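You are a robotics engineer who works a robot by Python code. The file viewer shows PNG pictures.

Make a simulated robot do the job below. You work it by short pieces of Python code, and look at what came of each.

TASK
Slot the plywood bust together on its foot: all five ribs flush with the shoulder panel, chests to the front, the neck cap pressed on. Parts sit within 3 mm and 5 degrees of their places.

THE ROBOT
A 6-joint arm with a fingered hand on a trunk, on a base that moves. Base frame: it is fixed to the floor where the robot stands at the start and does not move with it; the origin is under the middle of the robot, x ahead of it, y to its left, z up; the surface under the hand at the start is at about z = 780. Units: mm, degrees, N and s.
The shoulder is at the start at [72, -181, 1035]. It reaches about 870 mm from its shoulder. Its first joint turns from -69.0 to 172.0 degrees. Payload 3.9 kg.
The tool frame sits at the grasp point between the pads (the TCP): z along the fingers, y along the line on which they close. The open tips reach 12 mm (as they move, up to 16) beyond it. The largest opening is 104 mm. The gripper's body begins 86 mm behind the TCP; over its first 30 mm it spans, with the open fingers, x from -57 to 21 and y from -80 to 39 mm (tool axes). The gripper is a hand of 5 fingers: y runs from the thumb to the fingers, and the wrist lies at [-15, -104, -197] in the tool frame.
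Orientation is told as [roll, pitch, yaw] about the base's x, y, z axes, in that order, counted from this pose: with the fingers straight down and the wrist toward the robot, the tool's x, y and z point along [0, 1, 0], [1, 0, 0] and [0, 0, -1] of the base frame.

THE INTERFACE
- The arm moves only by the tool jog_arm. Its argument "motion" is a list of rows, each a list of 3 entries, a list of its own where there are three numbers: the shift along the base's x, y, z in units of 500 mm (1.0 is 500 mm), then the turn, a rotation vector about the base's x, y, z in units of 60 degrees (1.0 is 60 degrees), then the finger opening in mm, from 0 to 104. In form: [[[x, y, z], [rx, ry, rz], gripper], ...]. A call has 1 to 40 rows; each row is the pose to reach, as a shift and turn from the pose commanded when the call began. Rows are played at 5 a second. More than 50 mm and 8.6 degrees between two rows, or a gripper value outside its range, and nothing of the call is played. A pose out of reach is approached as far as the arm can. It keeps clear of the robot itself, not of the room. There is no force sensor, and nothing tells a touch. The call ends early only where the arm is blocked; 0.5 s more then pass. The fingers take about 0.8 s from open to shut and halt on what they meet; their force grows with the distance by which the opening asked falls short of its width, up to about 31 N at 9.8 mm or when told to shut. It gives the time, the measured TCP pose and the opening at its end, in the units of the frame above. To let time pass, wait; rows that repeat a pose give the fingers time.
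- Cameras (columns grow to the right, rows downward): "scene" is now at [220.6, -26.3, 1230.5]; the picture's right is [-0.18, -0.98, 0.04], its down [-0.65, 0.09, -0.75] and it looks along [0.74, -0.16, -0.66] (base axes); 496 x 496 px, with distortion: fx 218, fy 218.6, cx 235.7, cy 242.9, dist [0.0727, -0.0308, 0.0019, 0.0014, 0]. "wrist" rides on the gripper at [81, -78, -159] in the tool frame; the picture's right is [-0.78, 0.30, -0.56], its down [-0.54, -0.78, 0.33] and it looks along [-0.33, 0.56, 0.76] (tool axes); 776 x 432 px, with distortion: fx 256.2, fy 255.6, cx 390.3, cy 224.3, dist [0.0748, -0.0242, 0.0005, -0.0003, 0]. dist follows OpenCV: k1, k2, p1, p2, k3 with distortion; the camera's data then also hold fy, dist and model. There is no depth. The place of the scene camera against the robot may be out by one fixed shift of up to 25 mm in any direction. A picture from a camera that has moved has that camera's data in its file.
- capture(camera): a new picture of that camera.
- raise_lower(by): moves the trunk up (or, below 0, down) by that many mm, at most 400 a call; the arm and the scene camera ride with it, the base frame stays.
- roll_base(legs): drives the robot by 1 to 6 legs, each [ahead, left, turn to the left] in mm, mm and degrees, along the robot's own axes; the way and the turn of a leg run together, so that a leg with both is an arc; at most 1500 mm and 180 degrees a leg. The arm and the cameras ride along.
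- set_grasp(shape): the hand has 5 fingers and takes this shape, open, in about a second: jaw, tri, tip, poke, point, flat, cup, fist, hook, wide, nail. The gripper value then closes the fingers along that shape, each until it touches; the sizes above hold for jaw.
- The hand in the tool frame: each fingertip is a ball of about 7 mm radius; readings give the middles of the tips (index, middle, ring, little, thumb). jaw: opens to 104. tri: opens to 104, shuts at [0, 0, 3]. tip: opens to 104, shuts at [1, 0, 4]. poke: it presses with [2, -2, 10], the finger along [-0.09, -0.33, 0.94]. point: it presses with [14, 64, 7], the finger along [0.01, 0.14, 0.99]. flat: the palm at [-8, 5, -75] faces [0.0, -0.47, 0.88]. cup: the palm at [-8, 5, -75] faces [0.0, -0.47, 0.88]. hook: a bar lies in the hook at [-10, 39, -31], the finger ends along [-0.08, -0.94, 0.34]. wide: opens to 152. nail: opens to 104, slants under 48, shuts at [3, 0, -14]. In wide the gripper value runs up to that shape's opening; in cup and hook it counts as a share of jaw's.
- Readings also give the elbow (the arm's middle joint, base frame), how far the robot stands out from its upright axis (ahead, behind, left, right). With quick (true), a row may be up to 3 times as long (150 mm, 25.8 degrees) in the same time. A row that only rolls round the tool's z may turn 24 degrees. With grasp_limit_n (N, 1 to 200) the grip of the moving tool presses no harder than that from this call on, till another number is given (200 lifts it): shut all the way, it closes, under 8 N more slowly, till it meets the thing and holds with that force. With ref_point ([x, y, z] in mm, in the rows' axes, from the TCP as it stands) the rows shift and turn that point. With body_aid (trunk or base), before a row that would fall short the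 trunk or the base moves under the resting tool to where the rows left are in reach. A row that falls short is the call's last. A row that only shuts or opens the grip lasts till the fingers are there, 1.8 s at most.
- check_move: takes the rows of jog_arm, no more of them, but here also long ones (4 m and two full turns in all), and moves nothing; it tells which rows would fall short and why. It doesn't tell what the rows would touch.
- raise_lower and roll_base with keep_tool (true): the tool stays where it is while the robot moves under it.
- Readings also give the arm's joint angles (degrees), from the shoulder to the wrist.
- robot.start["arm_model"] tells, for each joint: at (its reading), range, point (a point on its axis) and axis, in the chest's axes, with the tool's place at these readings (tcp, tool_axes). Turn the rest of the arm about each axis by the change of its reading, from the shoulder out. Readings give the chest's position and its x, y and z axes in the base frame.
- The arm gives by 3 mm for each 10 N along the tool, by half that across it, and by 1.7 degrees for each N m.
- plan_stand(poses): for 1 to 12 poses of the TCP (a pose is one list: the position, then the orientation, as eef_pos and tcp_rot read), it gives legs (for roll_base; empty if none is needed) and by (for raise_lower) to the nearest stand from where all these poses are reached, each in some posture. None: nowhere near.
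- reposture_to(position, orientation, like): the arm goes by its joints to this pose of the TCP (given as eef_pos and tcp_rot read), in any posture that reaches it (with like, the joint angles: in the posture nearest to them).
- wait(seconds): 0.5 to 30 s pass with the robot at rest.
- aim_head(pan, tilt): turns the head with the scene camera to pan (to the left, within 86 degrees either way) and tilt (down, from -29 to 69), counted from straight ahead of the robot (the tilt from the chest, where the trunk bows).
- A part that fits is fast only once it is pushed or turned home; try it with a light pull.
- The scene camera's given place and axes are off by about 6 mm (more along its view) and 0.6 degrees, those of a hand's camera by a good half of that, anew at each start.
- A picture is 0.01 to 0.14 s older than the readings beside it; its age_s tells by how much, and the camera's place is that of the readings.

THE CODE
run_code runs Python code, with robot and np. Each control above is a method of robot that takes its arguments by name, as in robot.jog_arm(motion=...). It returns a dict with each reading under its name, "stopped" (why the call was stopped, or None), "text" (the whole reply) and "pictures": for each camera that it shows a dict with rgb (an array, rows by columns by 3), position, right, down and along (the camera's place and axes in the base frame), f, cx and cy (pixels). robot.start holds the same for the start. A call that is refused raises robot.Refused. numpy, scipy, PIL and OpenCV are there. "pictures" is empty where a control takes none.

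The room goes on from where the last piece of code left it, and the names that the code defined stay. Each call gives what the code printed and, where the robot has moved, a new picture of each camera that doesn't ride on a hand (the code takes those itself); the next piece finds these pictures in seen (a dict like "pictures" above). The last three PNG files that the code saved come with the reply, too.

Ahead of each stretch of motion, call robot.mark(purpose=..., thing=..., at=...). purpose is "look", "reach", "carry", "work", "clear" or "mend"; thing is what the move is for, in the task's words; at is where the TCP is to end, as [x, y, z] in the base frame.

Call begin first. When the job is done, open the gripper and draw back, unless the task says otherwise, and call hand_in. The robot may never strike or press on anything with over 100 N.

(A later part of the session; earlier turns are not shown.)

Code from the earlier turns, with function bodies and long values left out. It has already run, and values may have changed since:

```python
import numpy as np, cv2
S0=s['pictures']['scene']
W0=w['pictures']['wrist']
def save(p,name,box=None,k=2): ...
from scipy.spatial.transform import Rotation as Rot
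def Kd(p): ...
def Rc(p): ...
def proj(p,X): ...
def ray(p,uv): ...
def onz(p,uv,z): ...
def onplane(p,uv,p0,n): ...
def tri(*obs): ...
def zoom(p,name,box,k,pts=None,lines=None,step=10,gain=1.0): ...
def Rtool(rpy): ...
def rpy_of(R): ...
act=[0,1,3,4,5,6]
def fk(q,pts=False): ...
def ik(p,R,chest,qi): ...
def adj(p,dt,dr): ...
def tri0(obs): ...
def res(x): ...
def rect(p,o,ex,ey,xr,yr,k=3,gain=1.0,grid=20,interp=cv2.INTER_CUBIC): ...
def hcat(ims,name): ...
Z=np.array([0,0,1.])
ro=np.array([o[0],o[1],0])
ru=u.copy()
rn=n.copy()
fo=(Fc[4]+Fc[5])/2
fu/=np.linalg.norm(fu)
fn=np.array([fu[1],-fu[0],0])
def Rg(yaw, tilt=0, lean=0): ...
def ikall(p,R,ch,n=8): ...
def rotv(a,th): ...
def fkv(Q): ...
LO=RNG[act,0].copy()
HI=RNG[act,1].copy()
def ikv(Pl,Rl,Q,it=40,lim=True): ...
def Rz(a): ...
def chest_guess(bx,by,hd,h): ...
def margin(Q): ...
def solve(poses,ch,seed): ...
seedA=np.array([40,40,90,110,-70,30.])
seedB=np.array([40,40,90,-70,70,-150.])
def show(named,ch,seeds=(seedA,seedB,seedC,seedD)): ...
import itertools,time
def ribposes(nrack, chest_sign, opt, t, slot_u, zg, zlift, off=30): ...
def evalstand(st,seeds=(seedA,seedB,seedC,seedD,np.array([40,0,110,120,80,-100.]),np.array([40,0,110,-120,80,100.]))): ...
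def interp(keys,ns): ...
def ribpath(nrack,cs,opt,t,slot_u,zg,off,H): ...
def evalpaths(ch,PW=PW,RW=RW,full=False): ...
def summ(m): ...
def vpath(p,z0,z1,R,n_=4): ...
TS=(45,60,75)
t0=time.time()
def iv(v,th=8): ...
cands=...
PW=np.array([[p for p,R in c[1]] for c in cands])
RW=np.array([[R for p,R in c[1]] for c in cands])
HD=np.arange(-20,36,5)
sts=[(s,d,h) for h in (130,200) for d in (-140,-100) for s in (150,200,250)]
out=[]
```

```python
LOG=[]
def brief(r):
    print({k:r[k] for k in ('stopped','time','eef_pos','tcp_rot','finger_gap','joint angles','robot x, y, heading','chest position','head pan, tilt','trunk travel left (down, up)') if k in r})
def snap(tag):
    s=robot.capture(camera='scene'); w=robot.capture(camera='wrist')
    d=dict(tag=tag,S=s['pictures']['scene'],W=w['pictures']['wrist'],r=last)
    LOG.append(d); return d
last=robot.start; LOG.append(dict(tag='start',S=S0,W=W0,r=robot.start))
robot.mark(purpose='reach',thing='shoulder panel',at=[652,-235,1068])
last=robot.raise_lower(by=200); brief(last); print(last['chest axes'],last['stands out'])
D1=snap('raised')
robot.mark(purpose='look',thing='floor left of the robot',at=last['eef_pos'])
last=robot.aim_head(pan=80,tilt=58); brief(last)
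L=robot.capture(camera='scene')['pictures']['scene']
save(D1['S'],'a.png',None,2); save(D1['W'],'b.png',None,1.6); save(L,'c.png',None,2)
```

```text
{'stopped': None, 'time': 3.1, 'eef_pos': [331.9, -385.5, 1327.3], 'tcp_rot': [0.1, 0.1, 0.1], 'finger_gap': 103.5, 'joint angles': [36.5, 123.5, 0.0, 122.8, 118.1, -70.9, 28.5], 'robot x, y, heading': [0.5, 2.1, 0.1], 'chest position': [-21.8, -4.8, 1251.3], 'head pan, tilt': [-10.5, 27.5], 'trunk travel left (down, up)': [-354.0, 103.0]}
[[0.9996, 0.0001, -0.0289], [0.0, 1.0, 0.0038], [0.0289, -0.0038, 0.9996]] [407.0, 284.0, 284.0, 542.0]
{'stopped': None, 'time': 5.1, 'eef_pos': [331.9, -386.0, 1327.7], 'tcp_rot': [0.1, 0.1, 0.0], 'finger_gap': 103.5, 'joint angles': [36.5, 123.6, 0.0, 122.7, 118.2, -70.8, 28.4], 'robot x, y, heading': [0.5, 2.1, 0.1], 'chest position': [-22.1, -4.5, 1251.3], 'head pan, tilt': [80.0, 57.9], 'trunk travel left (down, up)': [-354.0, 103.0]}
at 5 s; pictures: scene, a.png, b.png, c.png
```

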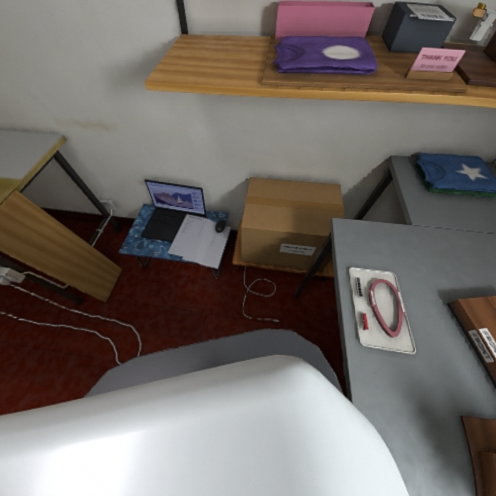

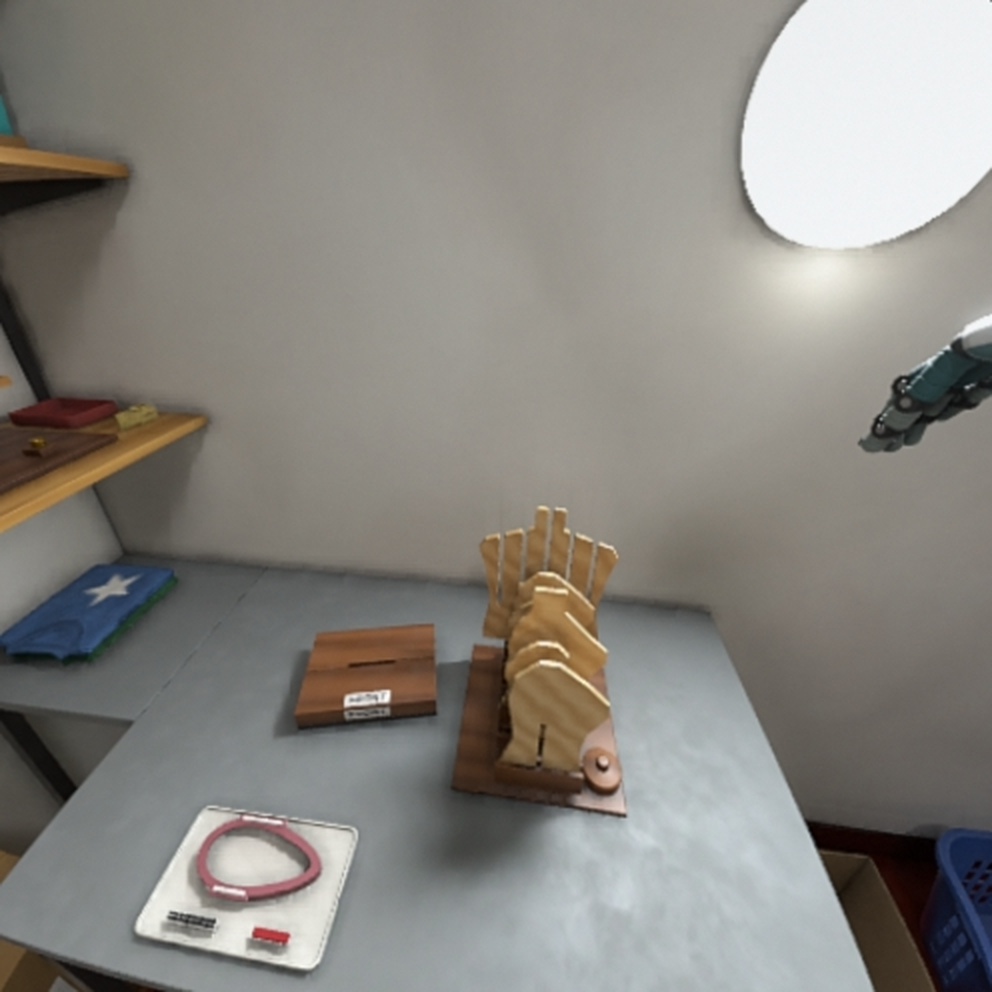

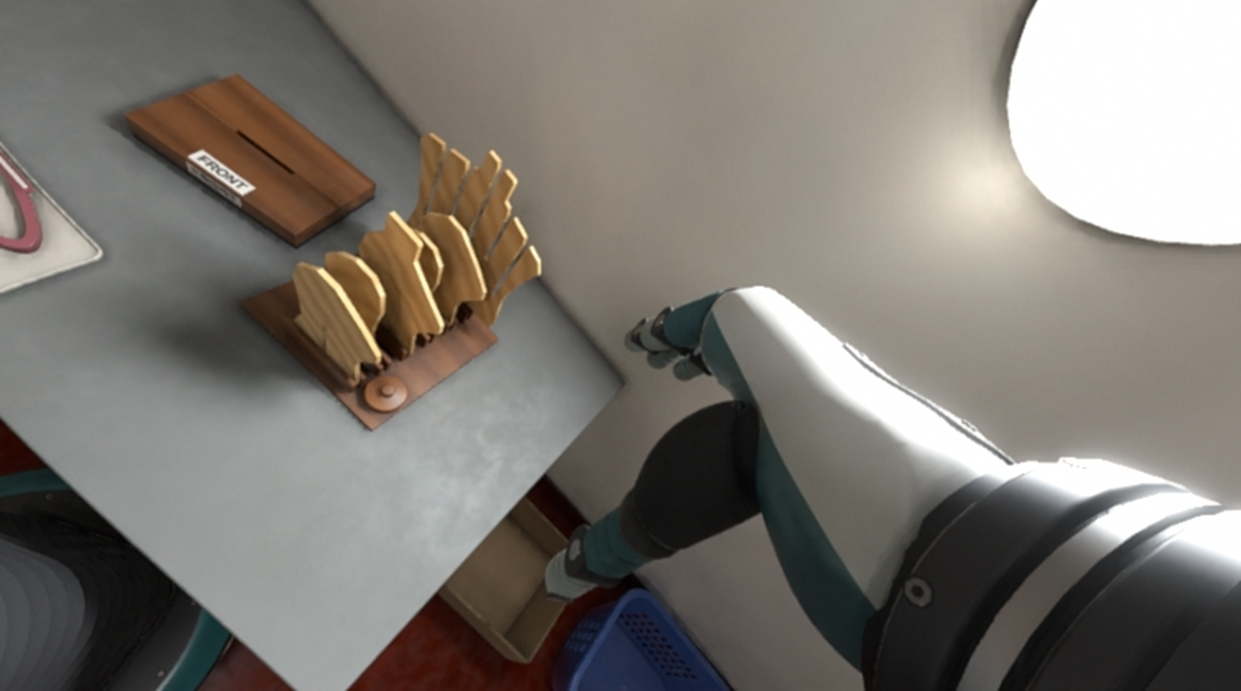

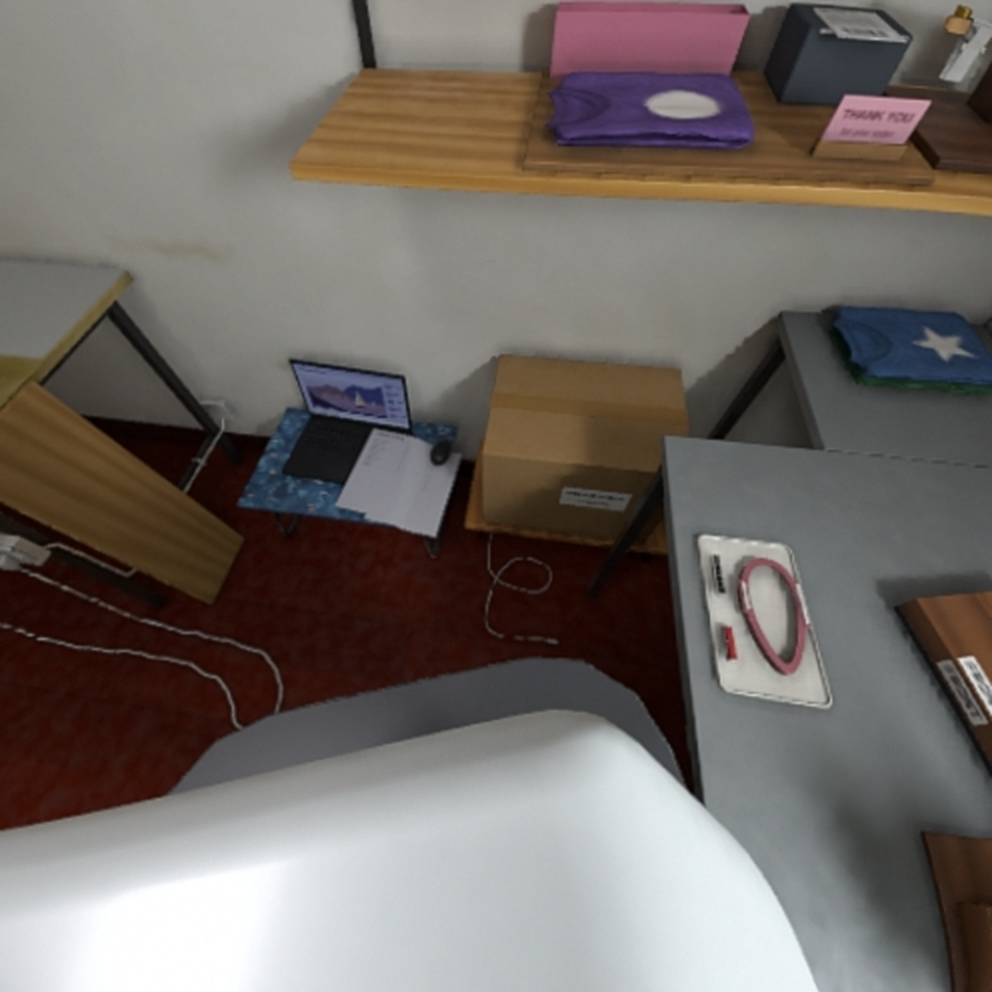

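```python
print(L['position'],D1['S']['position'])
for nm,uv in [('board',(107,301)),('board2',(121,271)),('cable',(140,345)),('cable2',(118,360)),('cable3',(278,320)),('leg',(297,297)),('box',(235,265)),('laptop',(216,278))]: print(nm,onz(L,uv,0).round(0))
print('lamp',tri((D1['S'],(420,124)),(D1['W'],(735,150))),tri((D1['S'],(371,70)),(D1['W'],(630,60))))
print('shelf',tri((D1['S'],(103,210)),(S0,(46,73))))
def chest_guess(bx,by,hd,h=200):
    return np.array([bx,by,0])+Rz(hd)@np.array([-22.4,-6.7,1251.3]), Rz(hd)@Rot.from_euler('y',1.66,degrees=True).as_matrix()
sts=[(s,d,200) for d in (-110,-85,-60) for s in (170,200,230)]
out=[]
for s,d,h in sts:
    b=ru*s+rn*d; out.append(np.array([evalpaths(chest_guess(b[0],b[1],hd,h),PW,RW) for hd in HD]))
print(' '*12,' '.join('%-8s'%('%d,%d'%(s,d)) for s,d,h in sts))
for j,c in enumerate(cands): print('%-12s'%str(c[0]).replace("'",''),' '.join(iv(M[:,j],7) for M in out))
```

```text
[  16.8   78.9 1420.3] [ 120.6  -27.3 1472.4]
board [-780.  680.    0.]
board2 [-714.  885.    0.]
cable [-549.  370.    0.]
cable2 [-667.  316.    0.]
cable3 [290. 357.   0.]
leg [451. 474.   0.]
box [ 92. 776.   0.]
laptop [-55. 702.   0.]
lamp (array([ 298.3, -281.6, 1476.1]), [array([ 73.6, -11.8]), array([-437.1, -366.5])]) (array([ 567.1, -415.1, 1509.2]), [array([24.3, 24.1]), array([  29.7, -103.7])])
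shelf (array([1035.8,  334.1, 1156.5]), [array([ 1. , -0.3]), array([-1.5,  0.3])])
             170,-110 200,-110 230,-110 170,-85  200,-85  230,-85  170,-60  200,-60  230,-60 
(kP, 0)        0..25    0..25    0..25  -10..25  -10..20  -10..20  -15..20  -15..20  -15..15 
(pP, 0)       -5..35   -5..35  -10..35    0..35   -5..35   -5..35    0..35    0..35   -5..35 
(kP, 15)       0..25    0..25    0..20  -10..20  -10..20   -5..20  -15..20  -15..15  -15..15 
(pP, 15)     -10..35  -10..35  -15..35   -5..35  -10..35  -10..30   -5..35   -5..30  -10..30 
(kP, 30)       0..20    0..20    5..20  -10..20   -5..20   -5..20  -15..15  -15..15  -15..15 
(pP, 30)     -10..35  -15..30  -15..30  -10..35  -15..30  -20..30  -10..30  -15..30  -15..25 
(k2, -45)     -5..25  -10..25  -15..10   -5..25  -10..10  -10..20   -5..25   -5..20  -10..5  
(k4, -45)    -15..30  -15..30  -20..25  -10..30  -15..20  -15..25  -10..30  -10..25  -15..25 
(oL, -45)      0..35   -5..30  -10..30    0..35   -5..30   -5..30    0..35    0..30   -5..25 
(oR, -45)    -20..25  -20..20  -20..20  -15..25  -20..20  -20..20  -15..20  -20..20  -20..15 
(k2, -60)     -5..30  -10..20  -10..25   -5..20   -5..25  -10..15    0..15   -5..15  -10..15 
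(k4, -60)    -10..35  -15..30  -15..30  -10..25  -10..30  -15..30  -10..25  -10..30  -15..20 
(oL, -60)    -15..35  -15..30  -20..25  -10..35  -15..30  -20..25  -10..30  -15..30  -15..25 
(oR, -60)    -20..20  -20..20  -20..15  -20..20  -20..15  -20..15  -20..20  -20..15  -20..15 
(kcap, 0)    -20..5   -20..5   -20..0   -20..0   -20..0   -20..0   -20..0   -20..-5  -20..-5 
(pcap, 0)      0..35   -5..35   -5..35   -5..35  -10..35  -10..30   -5..35  -10..35  -10..30 
(k1, 45)     -20..-5  -20..-5  -20..-5  -20..-5  -20..-5  -20..-5  -20..-10 -20..-10 -20..-10
(k5, 45)       0..15    0..15    5..15  -10..15  -10..10   -5..15  -20..10  -15..10  -10..10 
(k3, 45)     -20..5   -20..5   -20..5   -20..5   -20..0   -20..0   -20..0   -20..0   -20..0  
(pL, 45)       5..20    5..20    0..20   15..20   15..15   10..15     --     15..15     --   
(pR, 45)       0..20   -5..15   -5..35    0..15    0..15   -5..35   10..15   10..10    5..35 
(pC, 45)      10..20    0..15   -5..15   10..15   10..10   10..10     --       --       --   
(k1, 60)     -20..-5  -20..-5  -20..-5  -20..-5  -20..-5  -20..-5  -20..-10 -20..-10 -20..-10
(k5, 60)       5..15   15..20     --     -5..15    0..15    5..15  -15..10  -10..10   -5..10 
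(k3, 60)     -20..5   -20..5   -20..5   -20..5   -20..5   -20..5   -20..0   -20..0   -20..0  
(pL, 60)      10..35   10..35    5..30   15..35   10..30    5..30   15..35   15..30   10..30 
(pR, 60)       0..30    0..30   -5..25    5..30    0..25    0..25    5..30    5..25    0..20 
(pC, 60)       5..35    0..30    0..30   10..30    5..30    0..25   10..30    5..25    5..25
at 5 s; pictures: none, as the robot has not moved
```

```python
robot.mark(purpose='reach',thing='shoulder panel',at=[652,-235,1068])
last=robot.aim_head(pan=-33,tilt=36)
last=robot.roll_base(legs=[[-5,213,10]]); brief(last); print(last['chest axes'])
D2=snap('stand')
save(D2['S'],'a.png',None,2); save(D2['W'],'b.png',None,1.6)
print(D2['S']['position'],D2['W']['position'])
```

```text
{'stopped': None, 'time': 9.6, 'eef_pos': [367.6, -108.4, 1328.0], 'tcp_rot': [0.0, 0.2, 9.9], 'finger_gap': 103.5, 'joint angles': [36.4, 123.8, 0.0, 122.8, 118.3, -70.7, 28.4], 'robot x, y, heading': [-22.4, 213.0, 9.6], 'chest position': [-44.5, 209.1, 1250.3], 'head pan, tilt': [-33.0, 36.0], 'trunk travel left (down, up)': [-355.0, 103.0]}
[[0.9848, 0.1711, -0.0286], [-0.1711, 0.9852, 0.0022], [0.0286, 0.0027, 0.9996]]
[  83.9  167.8 1455.8] [ 278.5  -38.3 1486.9]
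at 10 s; pictures: scene, a.png, b.png
```

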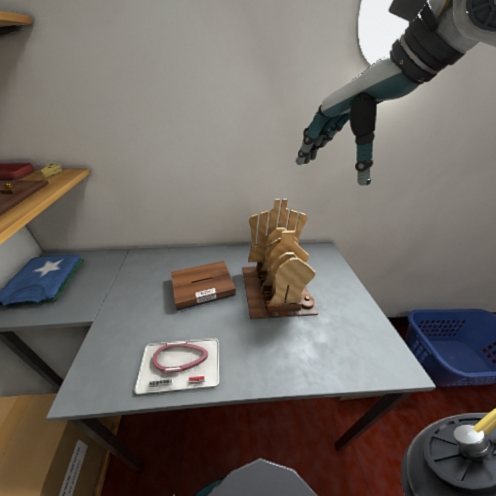

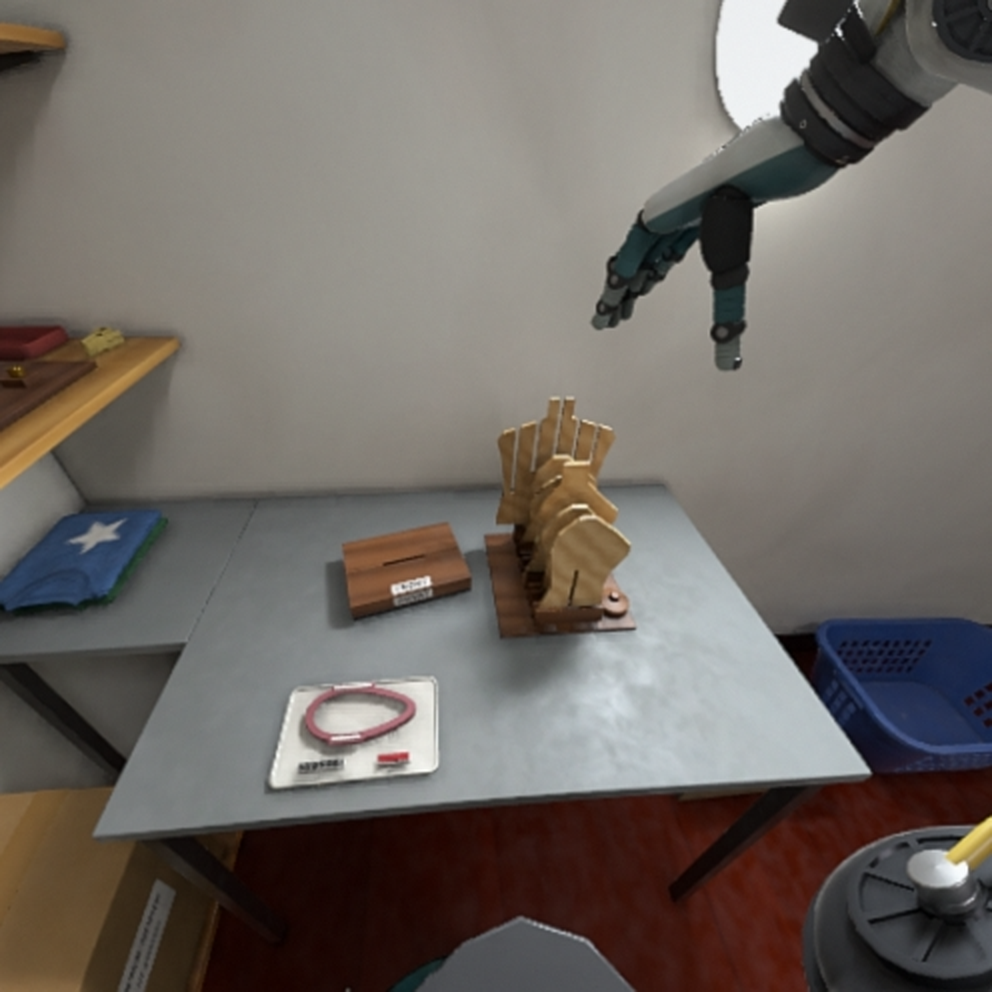

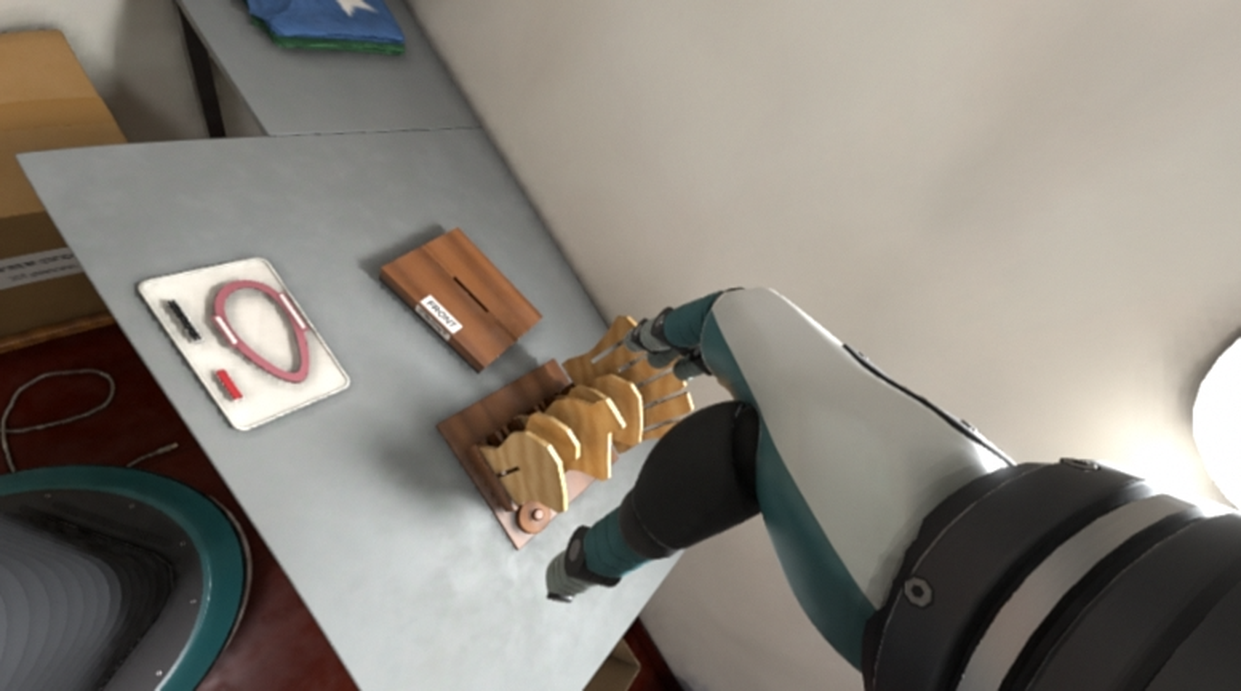

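```python
def cur():
    return np.array(last['eef_pos'],float),Rtool(last['tcp_rot'])
def chest():
    return np.array(last['chest position']),np.array(last['chest axes']).T
G=[103.5]
def rows_for(keys,step=35,astep=6.5,smooth=0,start=None,ease=True):
    # keys: list of (p,R,g); returns rows relative to the present pose
    p0,Rs=start if start is not None else cur()
    K=[(p0,Rs,G[0])]+[(np.array(p,float),R,g) for p,R,g in keys]
    dense=[]; 
    for (pa,Ra,ga),(pb,Rb,gb) in zip(K[:-1],K[1:]):
        rv=Rot.from_matrix(Rb@Ra.T).as_rotvec()
        L=max(np.linalg.norm(pb-pa)/step,np.degrees(np.linalg.norm(rv))/astep,1e-3)
        n_=max(int(np.ceil(L*20)),1)
        for s in np.arange(1,n_+1)/n_:
            R=Rot.from_rotvec(rv*s).as_matrix()@Ra
            dense.append(np.r_[pa+(pb-pa)*s-p0,np.degrees(Rot.from_matrix(R@Rs.T).as_rotvec()),ga+(gb-ga)*s,L/n_])
    dense=np.array(dense); T=np.r_[0,np.cumsum(dense[:,7])]; V=np.vstack([np.r_[np.zeros(6),G[0]],dense[:,:7]])
    if smooth:
        tt=np.linspace(0,T[-1],400); Vd=np.array([np.interp(tt,T,V[:,j]) for j in range(7)]).T
        w=max(int(smooth/T[-1]*400),1); pad=np.vstack([2*Vd[0]-Vd[w:0:-1],Vd,2*Vd[-1]-Vd[-2:-w-2:-1]])
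        V=np.array([np.convolve(pad[:,j],np.ones(2*w+1)/(2*w+1),'valid') for j in range(7)]).T; T=tt
    n_=int(np.ceil(T[-1]))+(2 if ease and T[-1]>2 else 0)
    w=np.ones(n_)
    if ease and T[-1]>2: w[0]=.45; w[-1]=.3; w[-2]=.7
    ts=np.cumsum(w)/w.sum()*T[-1]
    X=np.array([np.interp(ts,T,V[:,j]) for j in range(7)]).T
    return [[list(map(float,x[:3]/500)),list(map(float,x[3:6]/60)),float(np.clip(x[6],0,104))] for x in X]
def simrows(rows,verbose=True):
    p0,Rs=cur(); cp,cR=chest(); Q=np.array(last['joint angles'])[act][None]; out=[]
    for d,rv,g in rows:
        p=p0+np.array(d)*500; R=Rot.from_rotvec(np.radians(np.array(rv)*60)).as_matrix()@Rs
        Q,e=ikv((cR.T@(p-cp))[None],(cR.T@R)[None],Q,it=15,lim=False); out.append(np.r_[Q[0],e])
    out=np.array(out)
    if verbose: print('rows',len(rows),'min margin',margin(out[:,:6]).min().round(1),'max dq',np.abs(np.diff(out[:,:6],axis=0)).max().round(1) if len(out)>1 else 0,'err',out[:,6].max().round(1),'end',out[-1,:6].round(0))
    return out
def chk(rows):
    simrows(rows); t=robot.check_move(motion=rows)['text']; print(t.split('\n')[0]); return 'would fall short: row' not in t
def play(rows,**kw):
    global last
    last=robot.jog_arm(motion=rows,**kw); G[0]=rows[-1][2]; brief(last)
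    if last['stopped'] or 'short' in last['text']: print(last['text'])
    return last
pk=ro+rn*223+ru*20.5
rows=rows_for([(pk+Z*1200-rn*40,Rg(-18.7),60),(pk+Z*1150,Rg(-18.7),50)],smooth=1)
if chk(rows):
    robot.mark(purpose='reach',thing='shoulder panel',at=list(map(float,pk+Z*1068)))
    play(rows); D3=snap('prePanel'); save(D3['W'],'b.png',None,2); save(D3['S'],'a.png',(150,60,400,340),4); print(last['fingertips'])
```

```text
rows 13 min margin 0.7 max dq 7.7 err 0.0 end [-43. 146.  67. 137. -31.  26.]
every row is in reach
{'stopped': None, 'time': 13.6, 'eef_pos': [661.0, -213.7, 1152.1], 'tcp_rot': [0.0, 0.1, -18.9], 'finger_gap': 50.0, 'joint angles': [-40.7, 146.6, 0.0, 69.1, 134.3, -31.2, 29.7], 'robot x, y, heading': [-22.3, 212.8, 9.6], 'chest position': [-42.1, 205.9, 1251.1], 'head pan, tilt': [-33.0, 36.0], 'trunk travel left (down, up)': [-355.0, 103.0]}
[[5.9, 32.0, 4.2], [-11.0, 31.3, 4.2], [-26.7, 33.1, -0.2], [-42.4, 34.4, -11.6], [-0.6, -33.0, 3.1]]
at 14 s; pictures: scene, b.png, a.png
```

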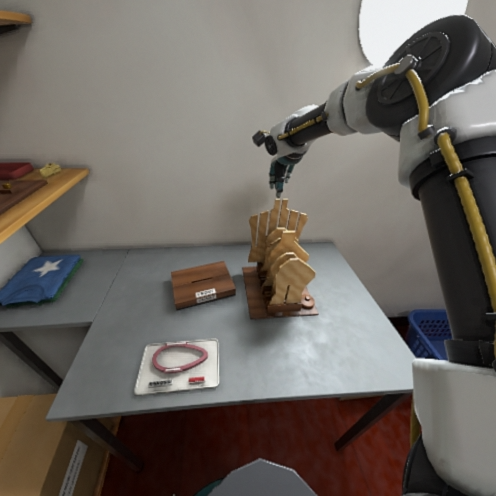

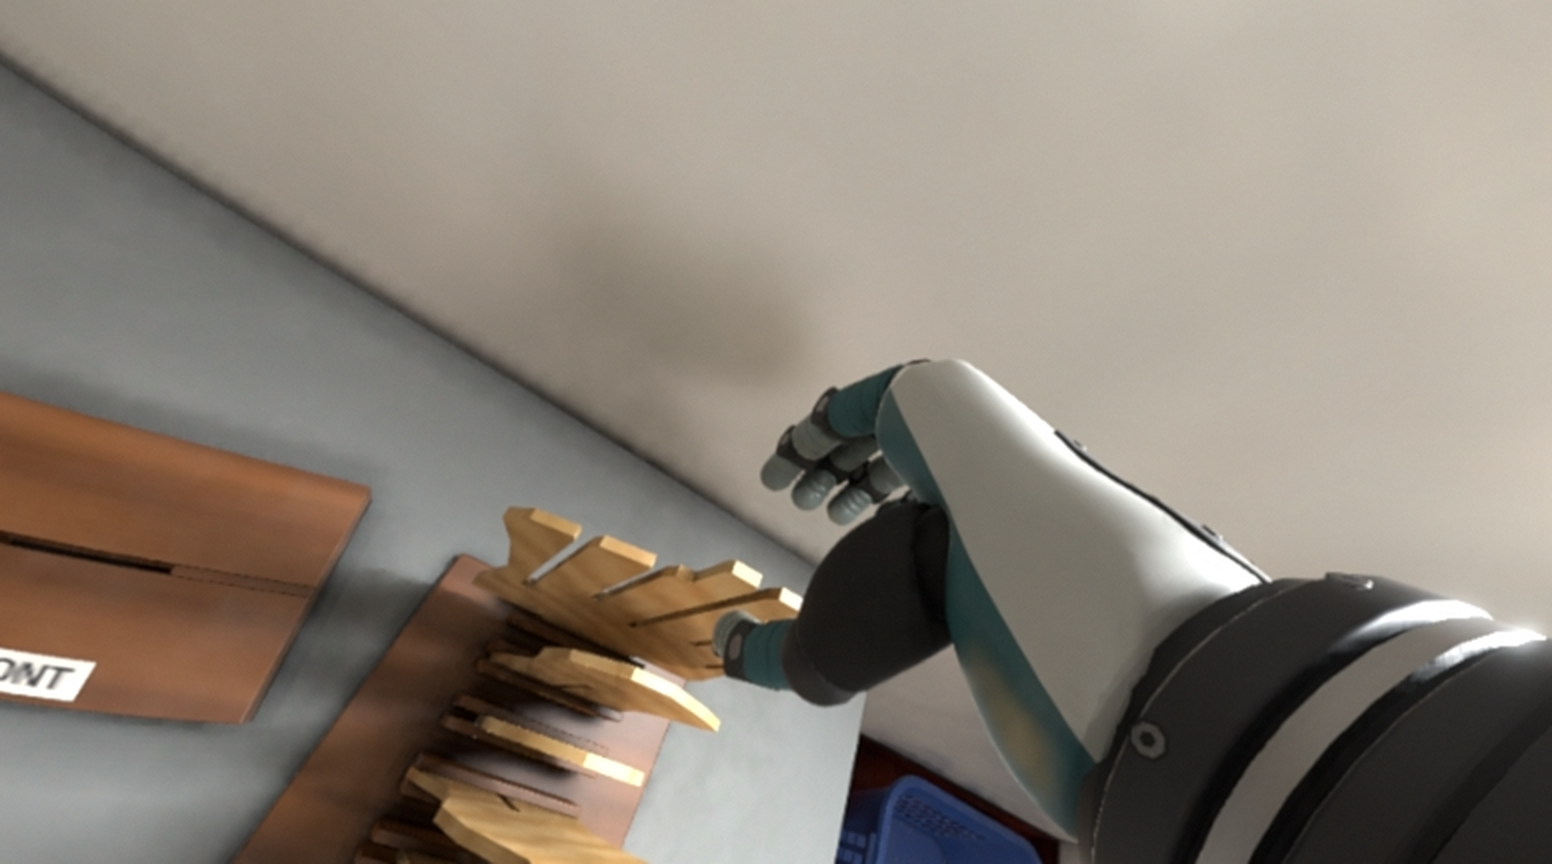

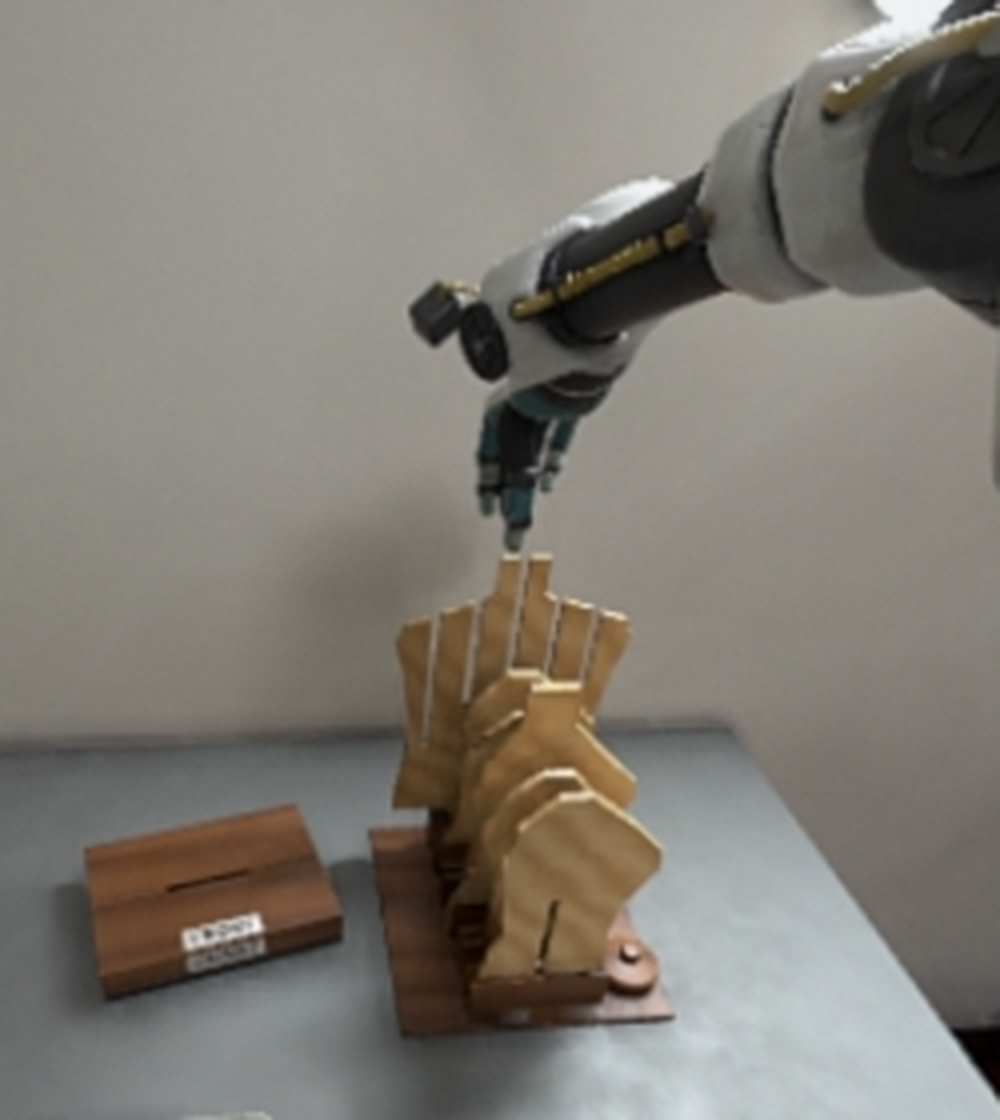

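```python
BX,BY=-22.3,212.8
rng=np.random.default_rng(1); RS=LO+rng.random((60,6))*(HI-LO)
def branches(p,R,ch):
    cp,cR=ch; Q,e=ikv(np.tile(cR.T@(p-cp),(len(RS),1)),np.tile(cR.T@R,(len(RS),1,1)),RS,it=50)
    L=[]
    for q,ee in zip(Q,e):
        if ee<1 and not any(np.abs(q-l).max()<4 for l in L): L.append(q)
    return L
def track(path,q,hds=None):
    Q=np.array(q,float)[None]; out=[]
    for i,(p,R) in enumerate(path):
        cp,cR=chest_guess(BX,BY,9.6 if hds is None else hds[i])
        Q,e=ikv((cR.T@(p-cp))[None],(cR.T@R)[None],Q,it=14,lim=False); out.append(np.r_[Q[0],e])
    return np.array(out)
fmt=lambda q:' '.join('%4d'%v for v in q)
def report(nm,path,hds=None):
    print(nm)
    for q in branches(*path[0],chest_guess(BX,BY,9.6 if hds is None else hds[0])):
        o=track(path,q,hds); m=margin(o[:,:6])
        print('   ',fmt(q),'->',fmt(o[-1,:6]),' minmargin %.0f at %d j%d; dq %.0f err %.0f'%(m.min(),m.argmin(),np.minimum(o[m.argmin(),:6]-LO,HI-o[m.argmin(),:6]).argmin(),np.abs(np.diff(o[:,:6],axis=0)).max(),o[:,6].max()))
def ribpath(nrack,cs,t,slot_u,zg,off,H,h0,h1):
    yaw=-18.7; dy=(-90 if cs<0 else 90)+13
    pk=ro+rn*nrack+ru*cs*off; pl=fo-fn*off+fu*slot_u; zl=zg+30+H+12
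    path=interp([(pk+Z*zg,Rg(yaw,t)),(pk+Z*(zg+70),Rg(yaw,t)),(pk+Z*(zl-30),Rg(yaw,t)),(pl+Z*zl,Rg(yaw+dy,t)),(pl+Z*(zg+30),Rg(yaw+dy,t))],[2,5,20,8])
    return path,np.r_[np.full(8,h0),np.linspace(h0,h1,20),np.full(8,h1)]
report('panel',interp([(pk+Z*1068,Rg(-18.7)),(pk+Z*1140,Rg(-18.7)),(fo+fu*20+Z*1110,Rg(-5.7)),(fo+fu*20+Z*1048,Rg(-5.7))],[3,10,3]))
for t in (-45,-60):
    report('R2 %d'%t,*ribpath(63,1,t,-72,975,30,227,9.6,9.6))
    report('R4 %d'%t,*ribpath(143,1,t,72,975,30,227,9.6,9.6))
for t in (50,60,70):
    report('R5 %d'%t,*ribpath(183,-1,t,36,975,42,240,9.6,15))
    report('R1 %d'%t,*ribpath(23,-1,t,-36,975,42,240,-10,10))
    report('R3 %d'%t,*ribpath(103,-1,t,0,1010,30,280,-5,12))
```

```text
panel
      57   31   64   13  -86   10 ->   57    0   68   -9  -88   12  minmargin 17 at 8 j4; dq 4 err 0
     -49  144   73  123  -19   41 ->  -53  177   82  122  -10   66  minmargin -33 at 13 j1; dq 15 err 0
R2 -45
      25   11   94  -40  -92   -1 ->   32   28   96   54  -74  -81  minmargin 3 at 7 j4; dq 6 err 0
R4 -45
      37   13   73  -38  -83    2 ->   38    3   93   29  -79  -82  minmargin 11 at 23 j4; dq 5 err 0
R2 -60
      24    6   86  -56  -86   -3 ->   22   30  102   53  -57  -88  minmargin 13 at 7 j4; dq 7 err 0
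      23   21  105  137   99  163 ->   24   38   80  255   49   67  minmargin -92 at 35 j3; dq 7 err 0
R4 -60
      37    9   65  -54  -79    2 ->   29    1   99   27  -65  -92  minmargin 21 at 19 j1; dq 5 err 0
      35   20   84  137   89  166 ->   30   17   84  228   54   77  minmargin -64 at 35 j3; dq 5 err 0
R5 50
      28   58   58   95  -57    8 ->   35  -12   76  -64  -82  125  minmargin 10 at 31 j1; dq 11 err 0
      35   54   28  -76   62  159 ->   33   -3   97 -234   92  287  minmargin -115 at 35 j5; dq 11 err 0
R1 50
      16   47   96   81  -58   26 ->   33   -9   80  -59  -79  119  minmargin 7 at 18 j4; dq 10 err 0
     -57  129   95   79   36   83 ->  -61  184   78  -86   48  376  minmargin -204 at 35 j5; dq 24 err 0
     -60  137   71 -116  -44  -64 ->  -61  184   78  -86   48   16  minmargin -37 at 35 j1; dq 101 err 27
R3 50
      30   44   82   77  -64   24 ->   38  -11   77  -61  -83  119  minmargin 6 at 17 j4; dq 9 err 0
     -63  139   57 -120  -47  -49 ->  -55  185  100 -278  -50  218  minmargin -137 at 17 j3; dq 72 err 4
     -60  131   81   72   39  100 ->  -57  185   75  -79   50  368  minmargin -197 at 35 j5; dq 17 err 0
R5 60
      32   56   47  106  -60    0 ->   30  -12   77  -70  -74  134  minmargin 8 at 30 j1; dq 20 err 29
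      42   51   14  -70   68  151 ->   28   -4  100 -238   83  295  minmargin -123 at 35 j5; dq 13 err 0
R1 60
      15   48   90   95  -54   21 ->   28  -10   81  -65  -70  129  minmargin 11 at 30 j1; dq 10 err 0
     -64  130   90   80   49   90 ->  -64  187   80  -97   53  394  minmargin -222 at 35 j5; dq 72 err 11
R3 60
      29   46   77   90  -60   20 ->   33  -11   79  -66  -74  128  minmargin 10 at 31 j1; dq 10 err 0
R5 70
      45   53   25  110  -69  -10 ->   24   -6  100  114   74  -54  minmargin -91 at 14 j3; dq 98 err 72
      54   52   15  105  -72  -15 ->  102   -9  -57   87   62   32  minmargin -92 at 18 j2; dq 62 err 11
R1 70
      15   48   84  108  -53   14 ->   24   -9   80  -72  -62  142  minmargin 11 at 28 j1; dq 11 err 0
      19   41   59  -65   61  169 ->   22    0  103 -235   71  302  minmargin -131 at 35 j5; dq 11 err 0
R3 70
      29   46   70  102  -59   15 ->   29  -11   79  -73  -66  140  minmargin 9 at 30 j1; dq 10 err 0
      33   41   44  -70   65  169 ->   27   -3  102 -239   75  299  minmargin -128 at 35 j5; dq 10 err 0
at 14 s; pictures: none, as the robot has not moved
```

```python
cp,cR=chest(); qn=np.array(last['joint angles'])[act]
def ikw(p,R,q):
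    cp,cR=chest(); Q,e=ikv((cR.T@(p-cp))[None],(cR.T@R)[None],np.array(q,float)[None],it=40,lim=False); return Q[0],e[0]
qm=np.array([57,31,64,13,-86,10.])
for pa,pb in [(pk-rn*110+Z*1230,pk-rn*60+Z*1190),(pk-rn*150+Z*1230,pk-rn*100+Z*1180),(pk-rn*100-ru*100+Z*1200,pk-rn*60+Z*1190)]:
    qa,e=ikw(pa,Rg(-18.7),qn); qb,e2=ikw(pb,Rg(-18.7),qm); print(qa.round(0),qb.round(0),e,e2)
    Q=np.linspace(qa,qb,9); p,R,Ps,As=fkv(Q); Pw_=p@cR.T+cp
    print(np.c_[(Pw_-ro)@rn,(Pw_-ro)@ru,Pw_[:,2]].round(0).T)
print('wall n',(np.array([907,-98,0])-ro)@rn)
for p_,uv in ((D1['S'],(420,124)),(D2['S'],(380,62)),(D1['W'],(735,150))): print(onplane(p_,uv,[907,-98,0],rn).round(0))
```

```text
[ -9. 134. 101. 102. -45.  53.] [  64.   35.   81.   15. -108.   12.] 8.143880161349285e-14 1.7359791232512061e-13
[[ 113.  123.  129.  135.  143.  153.  163.  169.  163.]
 [  20.  -48. -106. -145. -161. -150. -113.  -53.   20.]
 [1230. 1252. 1253. 1238. 1213. 1187. 1170. 1170. 1190.]]
[  1. 127. 111.  92. -54.  60.] [  55.   40.   95.   23. -113.   20.] 1.452278946771636e-13 1.7356254594152476e-13
[[  73.   86.   97.  106.  115.  122.  128.  129.  123.]
 [  20.  -23.  -59.  -83.  -94.  -89.  -67.  -29.   20.]
 [1230. 1240. 1240. 1230. 1215. 1199. 1184. 1177. 1180.]]
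[ -0. 114.  95.  90. -56.  41.] [  64.   35.   81.   15. -108.   12.] 2.0991078605484422e-13 1.7359791232512061e-13
[[ 123.  128.  133.  140.  149.  158.  165.  168.  163.]
 [ -80. -118. -144. -154. -148. -125.  -87.  -37.   20.]
 [1200. 1200. 1190. 1176. 1162. 1152. 1152. 1164. 1190.]]
wall n 420.3430413208725
[ 720. -652. 1454.]
[ 738. -597. 1479.]
[ 687. -748. 1498.]
at 14 s; pictures: none, as the robot has not moved
```

```python
robot.mark(purpose='mend',thing='arm posture for the shoulder panel',at=list(map(float,pk-rn*40+Z*1190)))
rows=rows_for([(pk-rn*100+Z*1225,Rg(-18.7),50)])
if chk(rows):
    play(rows); D4=snap('back')
    pb=pk-rn*40+Z*1185; qb,_=ikw(pb,Rg(-18.7),qm)
    last=robot.reposture_to(position=list(map(float,pb)),orientation=[0,0,-18.7],like=[float(v) for v in np.insert(qb,2,0)]); brief(last)
    D5=snap('repost'); save(D4['W'],'a.png',None,2); save(D5['W'],'b.png',None,2)
```

```text
rows 6 min margin 1.4 max dq 10.5 err 0.0 end [-12. 136.  98. 104. -43.  52.]
every row is in reach
{'stopped': None, 'time': 15.4, 'eef_pos': [563.7, -184.7, 1224.5], 'tcp_rot': [0.0, -0.1, -18.4], 'finger_gap': 49.8, 'joint angles': [-11.0, 135.3, 0.0, 99.2, 102.9, -43.3, 52.4], 'robot x, y, heading': [-22.3, 212.8, 9.5], 'chest position': [-43.3, 206.6, 1250.4], 'head pan, tilt': [-33.0, 36.0], 'trunk travel left (down, up)': [-355.0, 103.0]}
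{'stopped': None, 'time': 19.9, 'eef_pos': [622.1, -201.8, 1184.7], 'tcp_rot': [0.2, 0.1, -18.6], 'finger_gap': 49.6, 'joint angles': [66.2, 33.4, 0.0, 75.0, 12.6, -104.8, 9.8], 'robot x, y, heading': [-22.4, 212.8, 9.6], 'chest position': [-42.0, 207.2, 1252.5], 'head pan, tilt': [-33.0, 36.0], 'trunk travel left (down, up)': [-355.0, 103.0]}
at 20 s; pictures: scene, a.png, b.png
```

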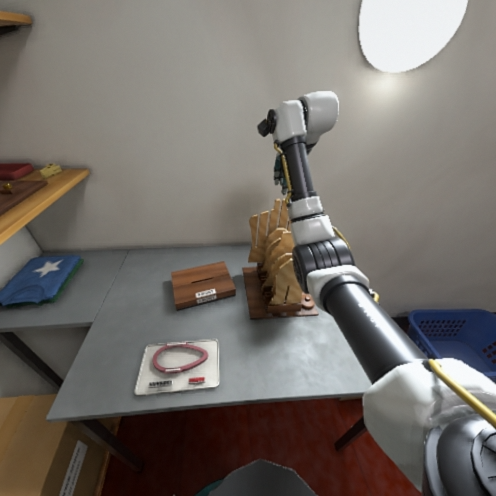

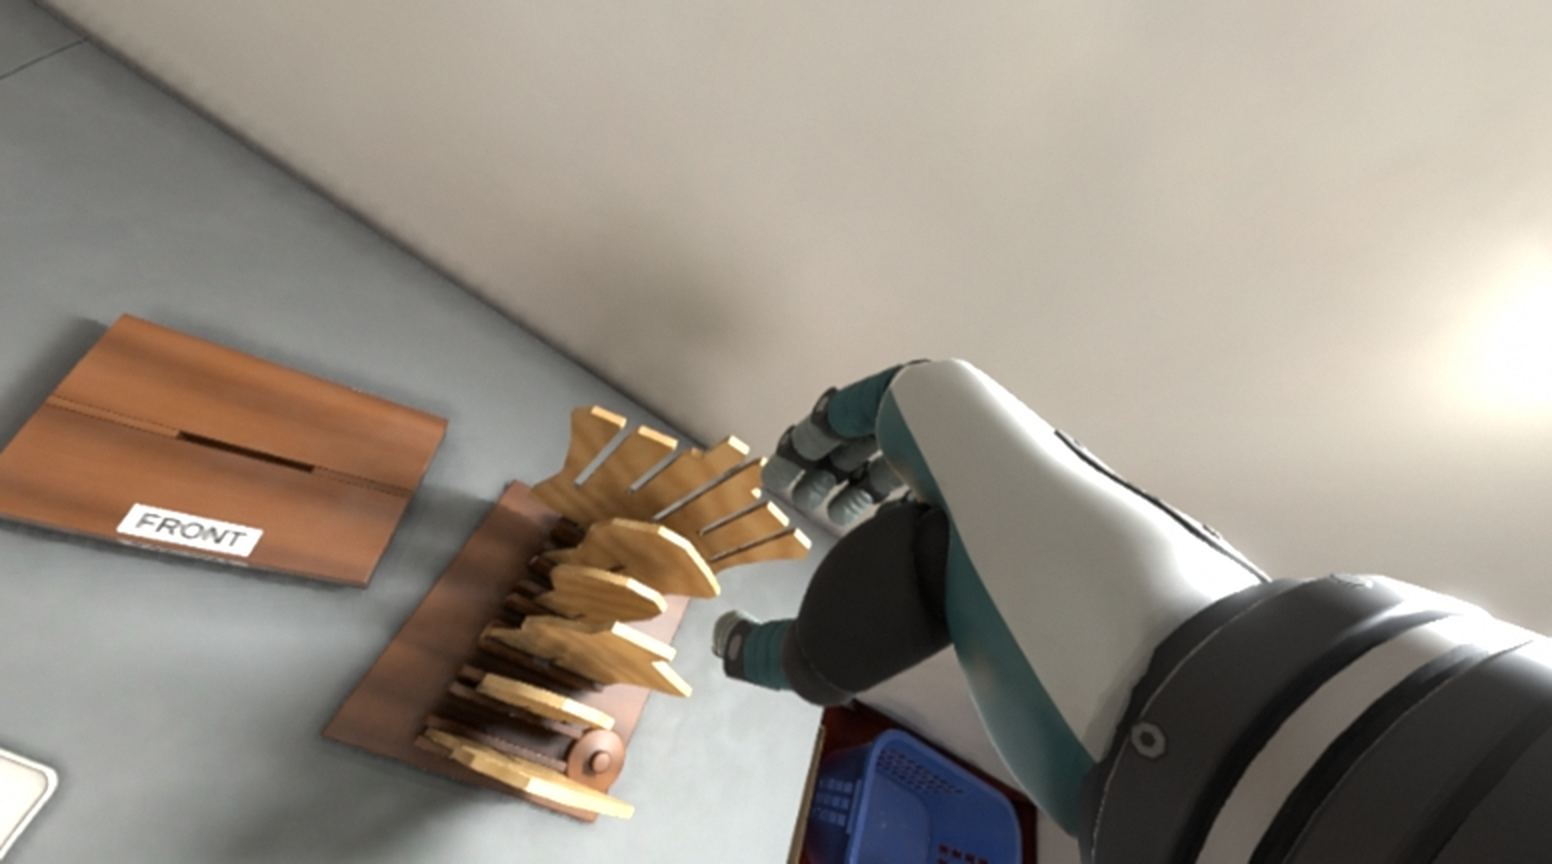

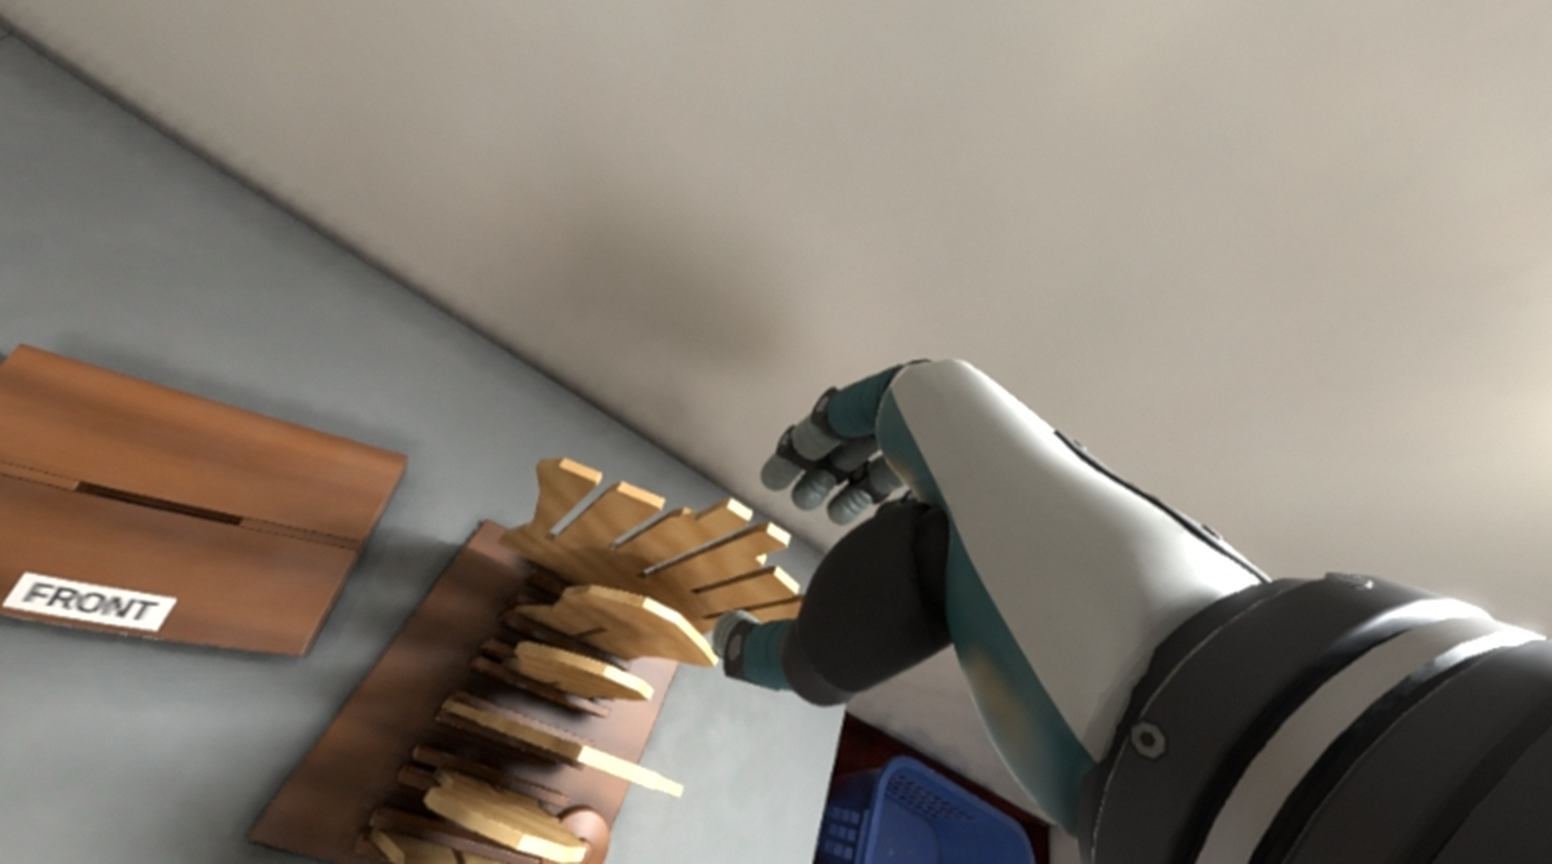

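```python
from scipy.ndimage import map_coordinates, gaussian_filter
from matplotlib.path import Path as MPath
```

```text
Traceback (most recent call last):
  File "code22", line 3, in <module>
    from matplotlib.path import Path as MPath
ModuleNotFoundError: No module named 'matplotlib'
at 20 s; pictures: none, as the robot has not moved
```

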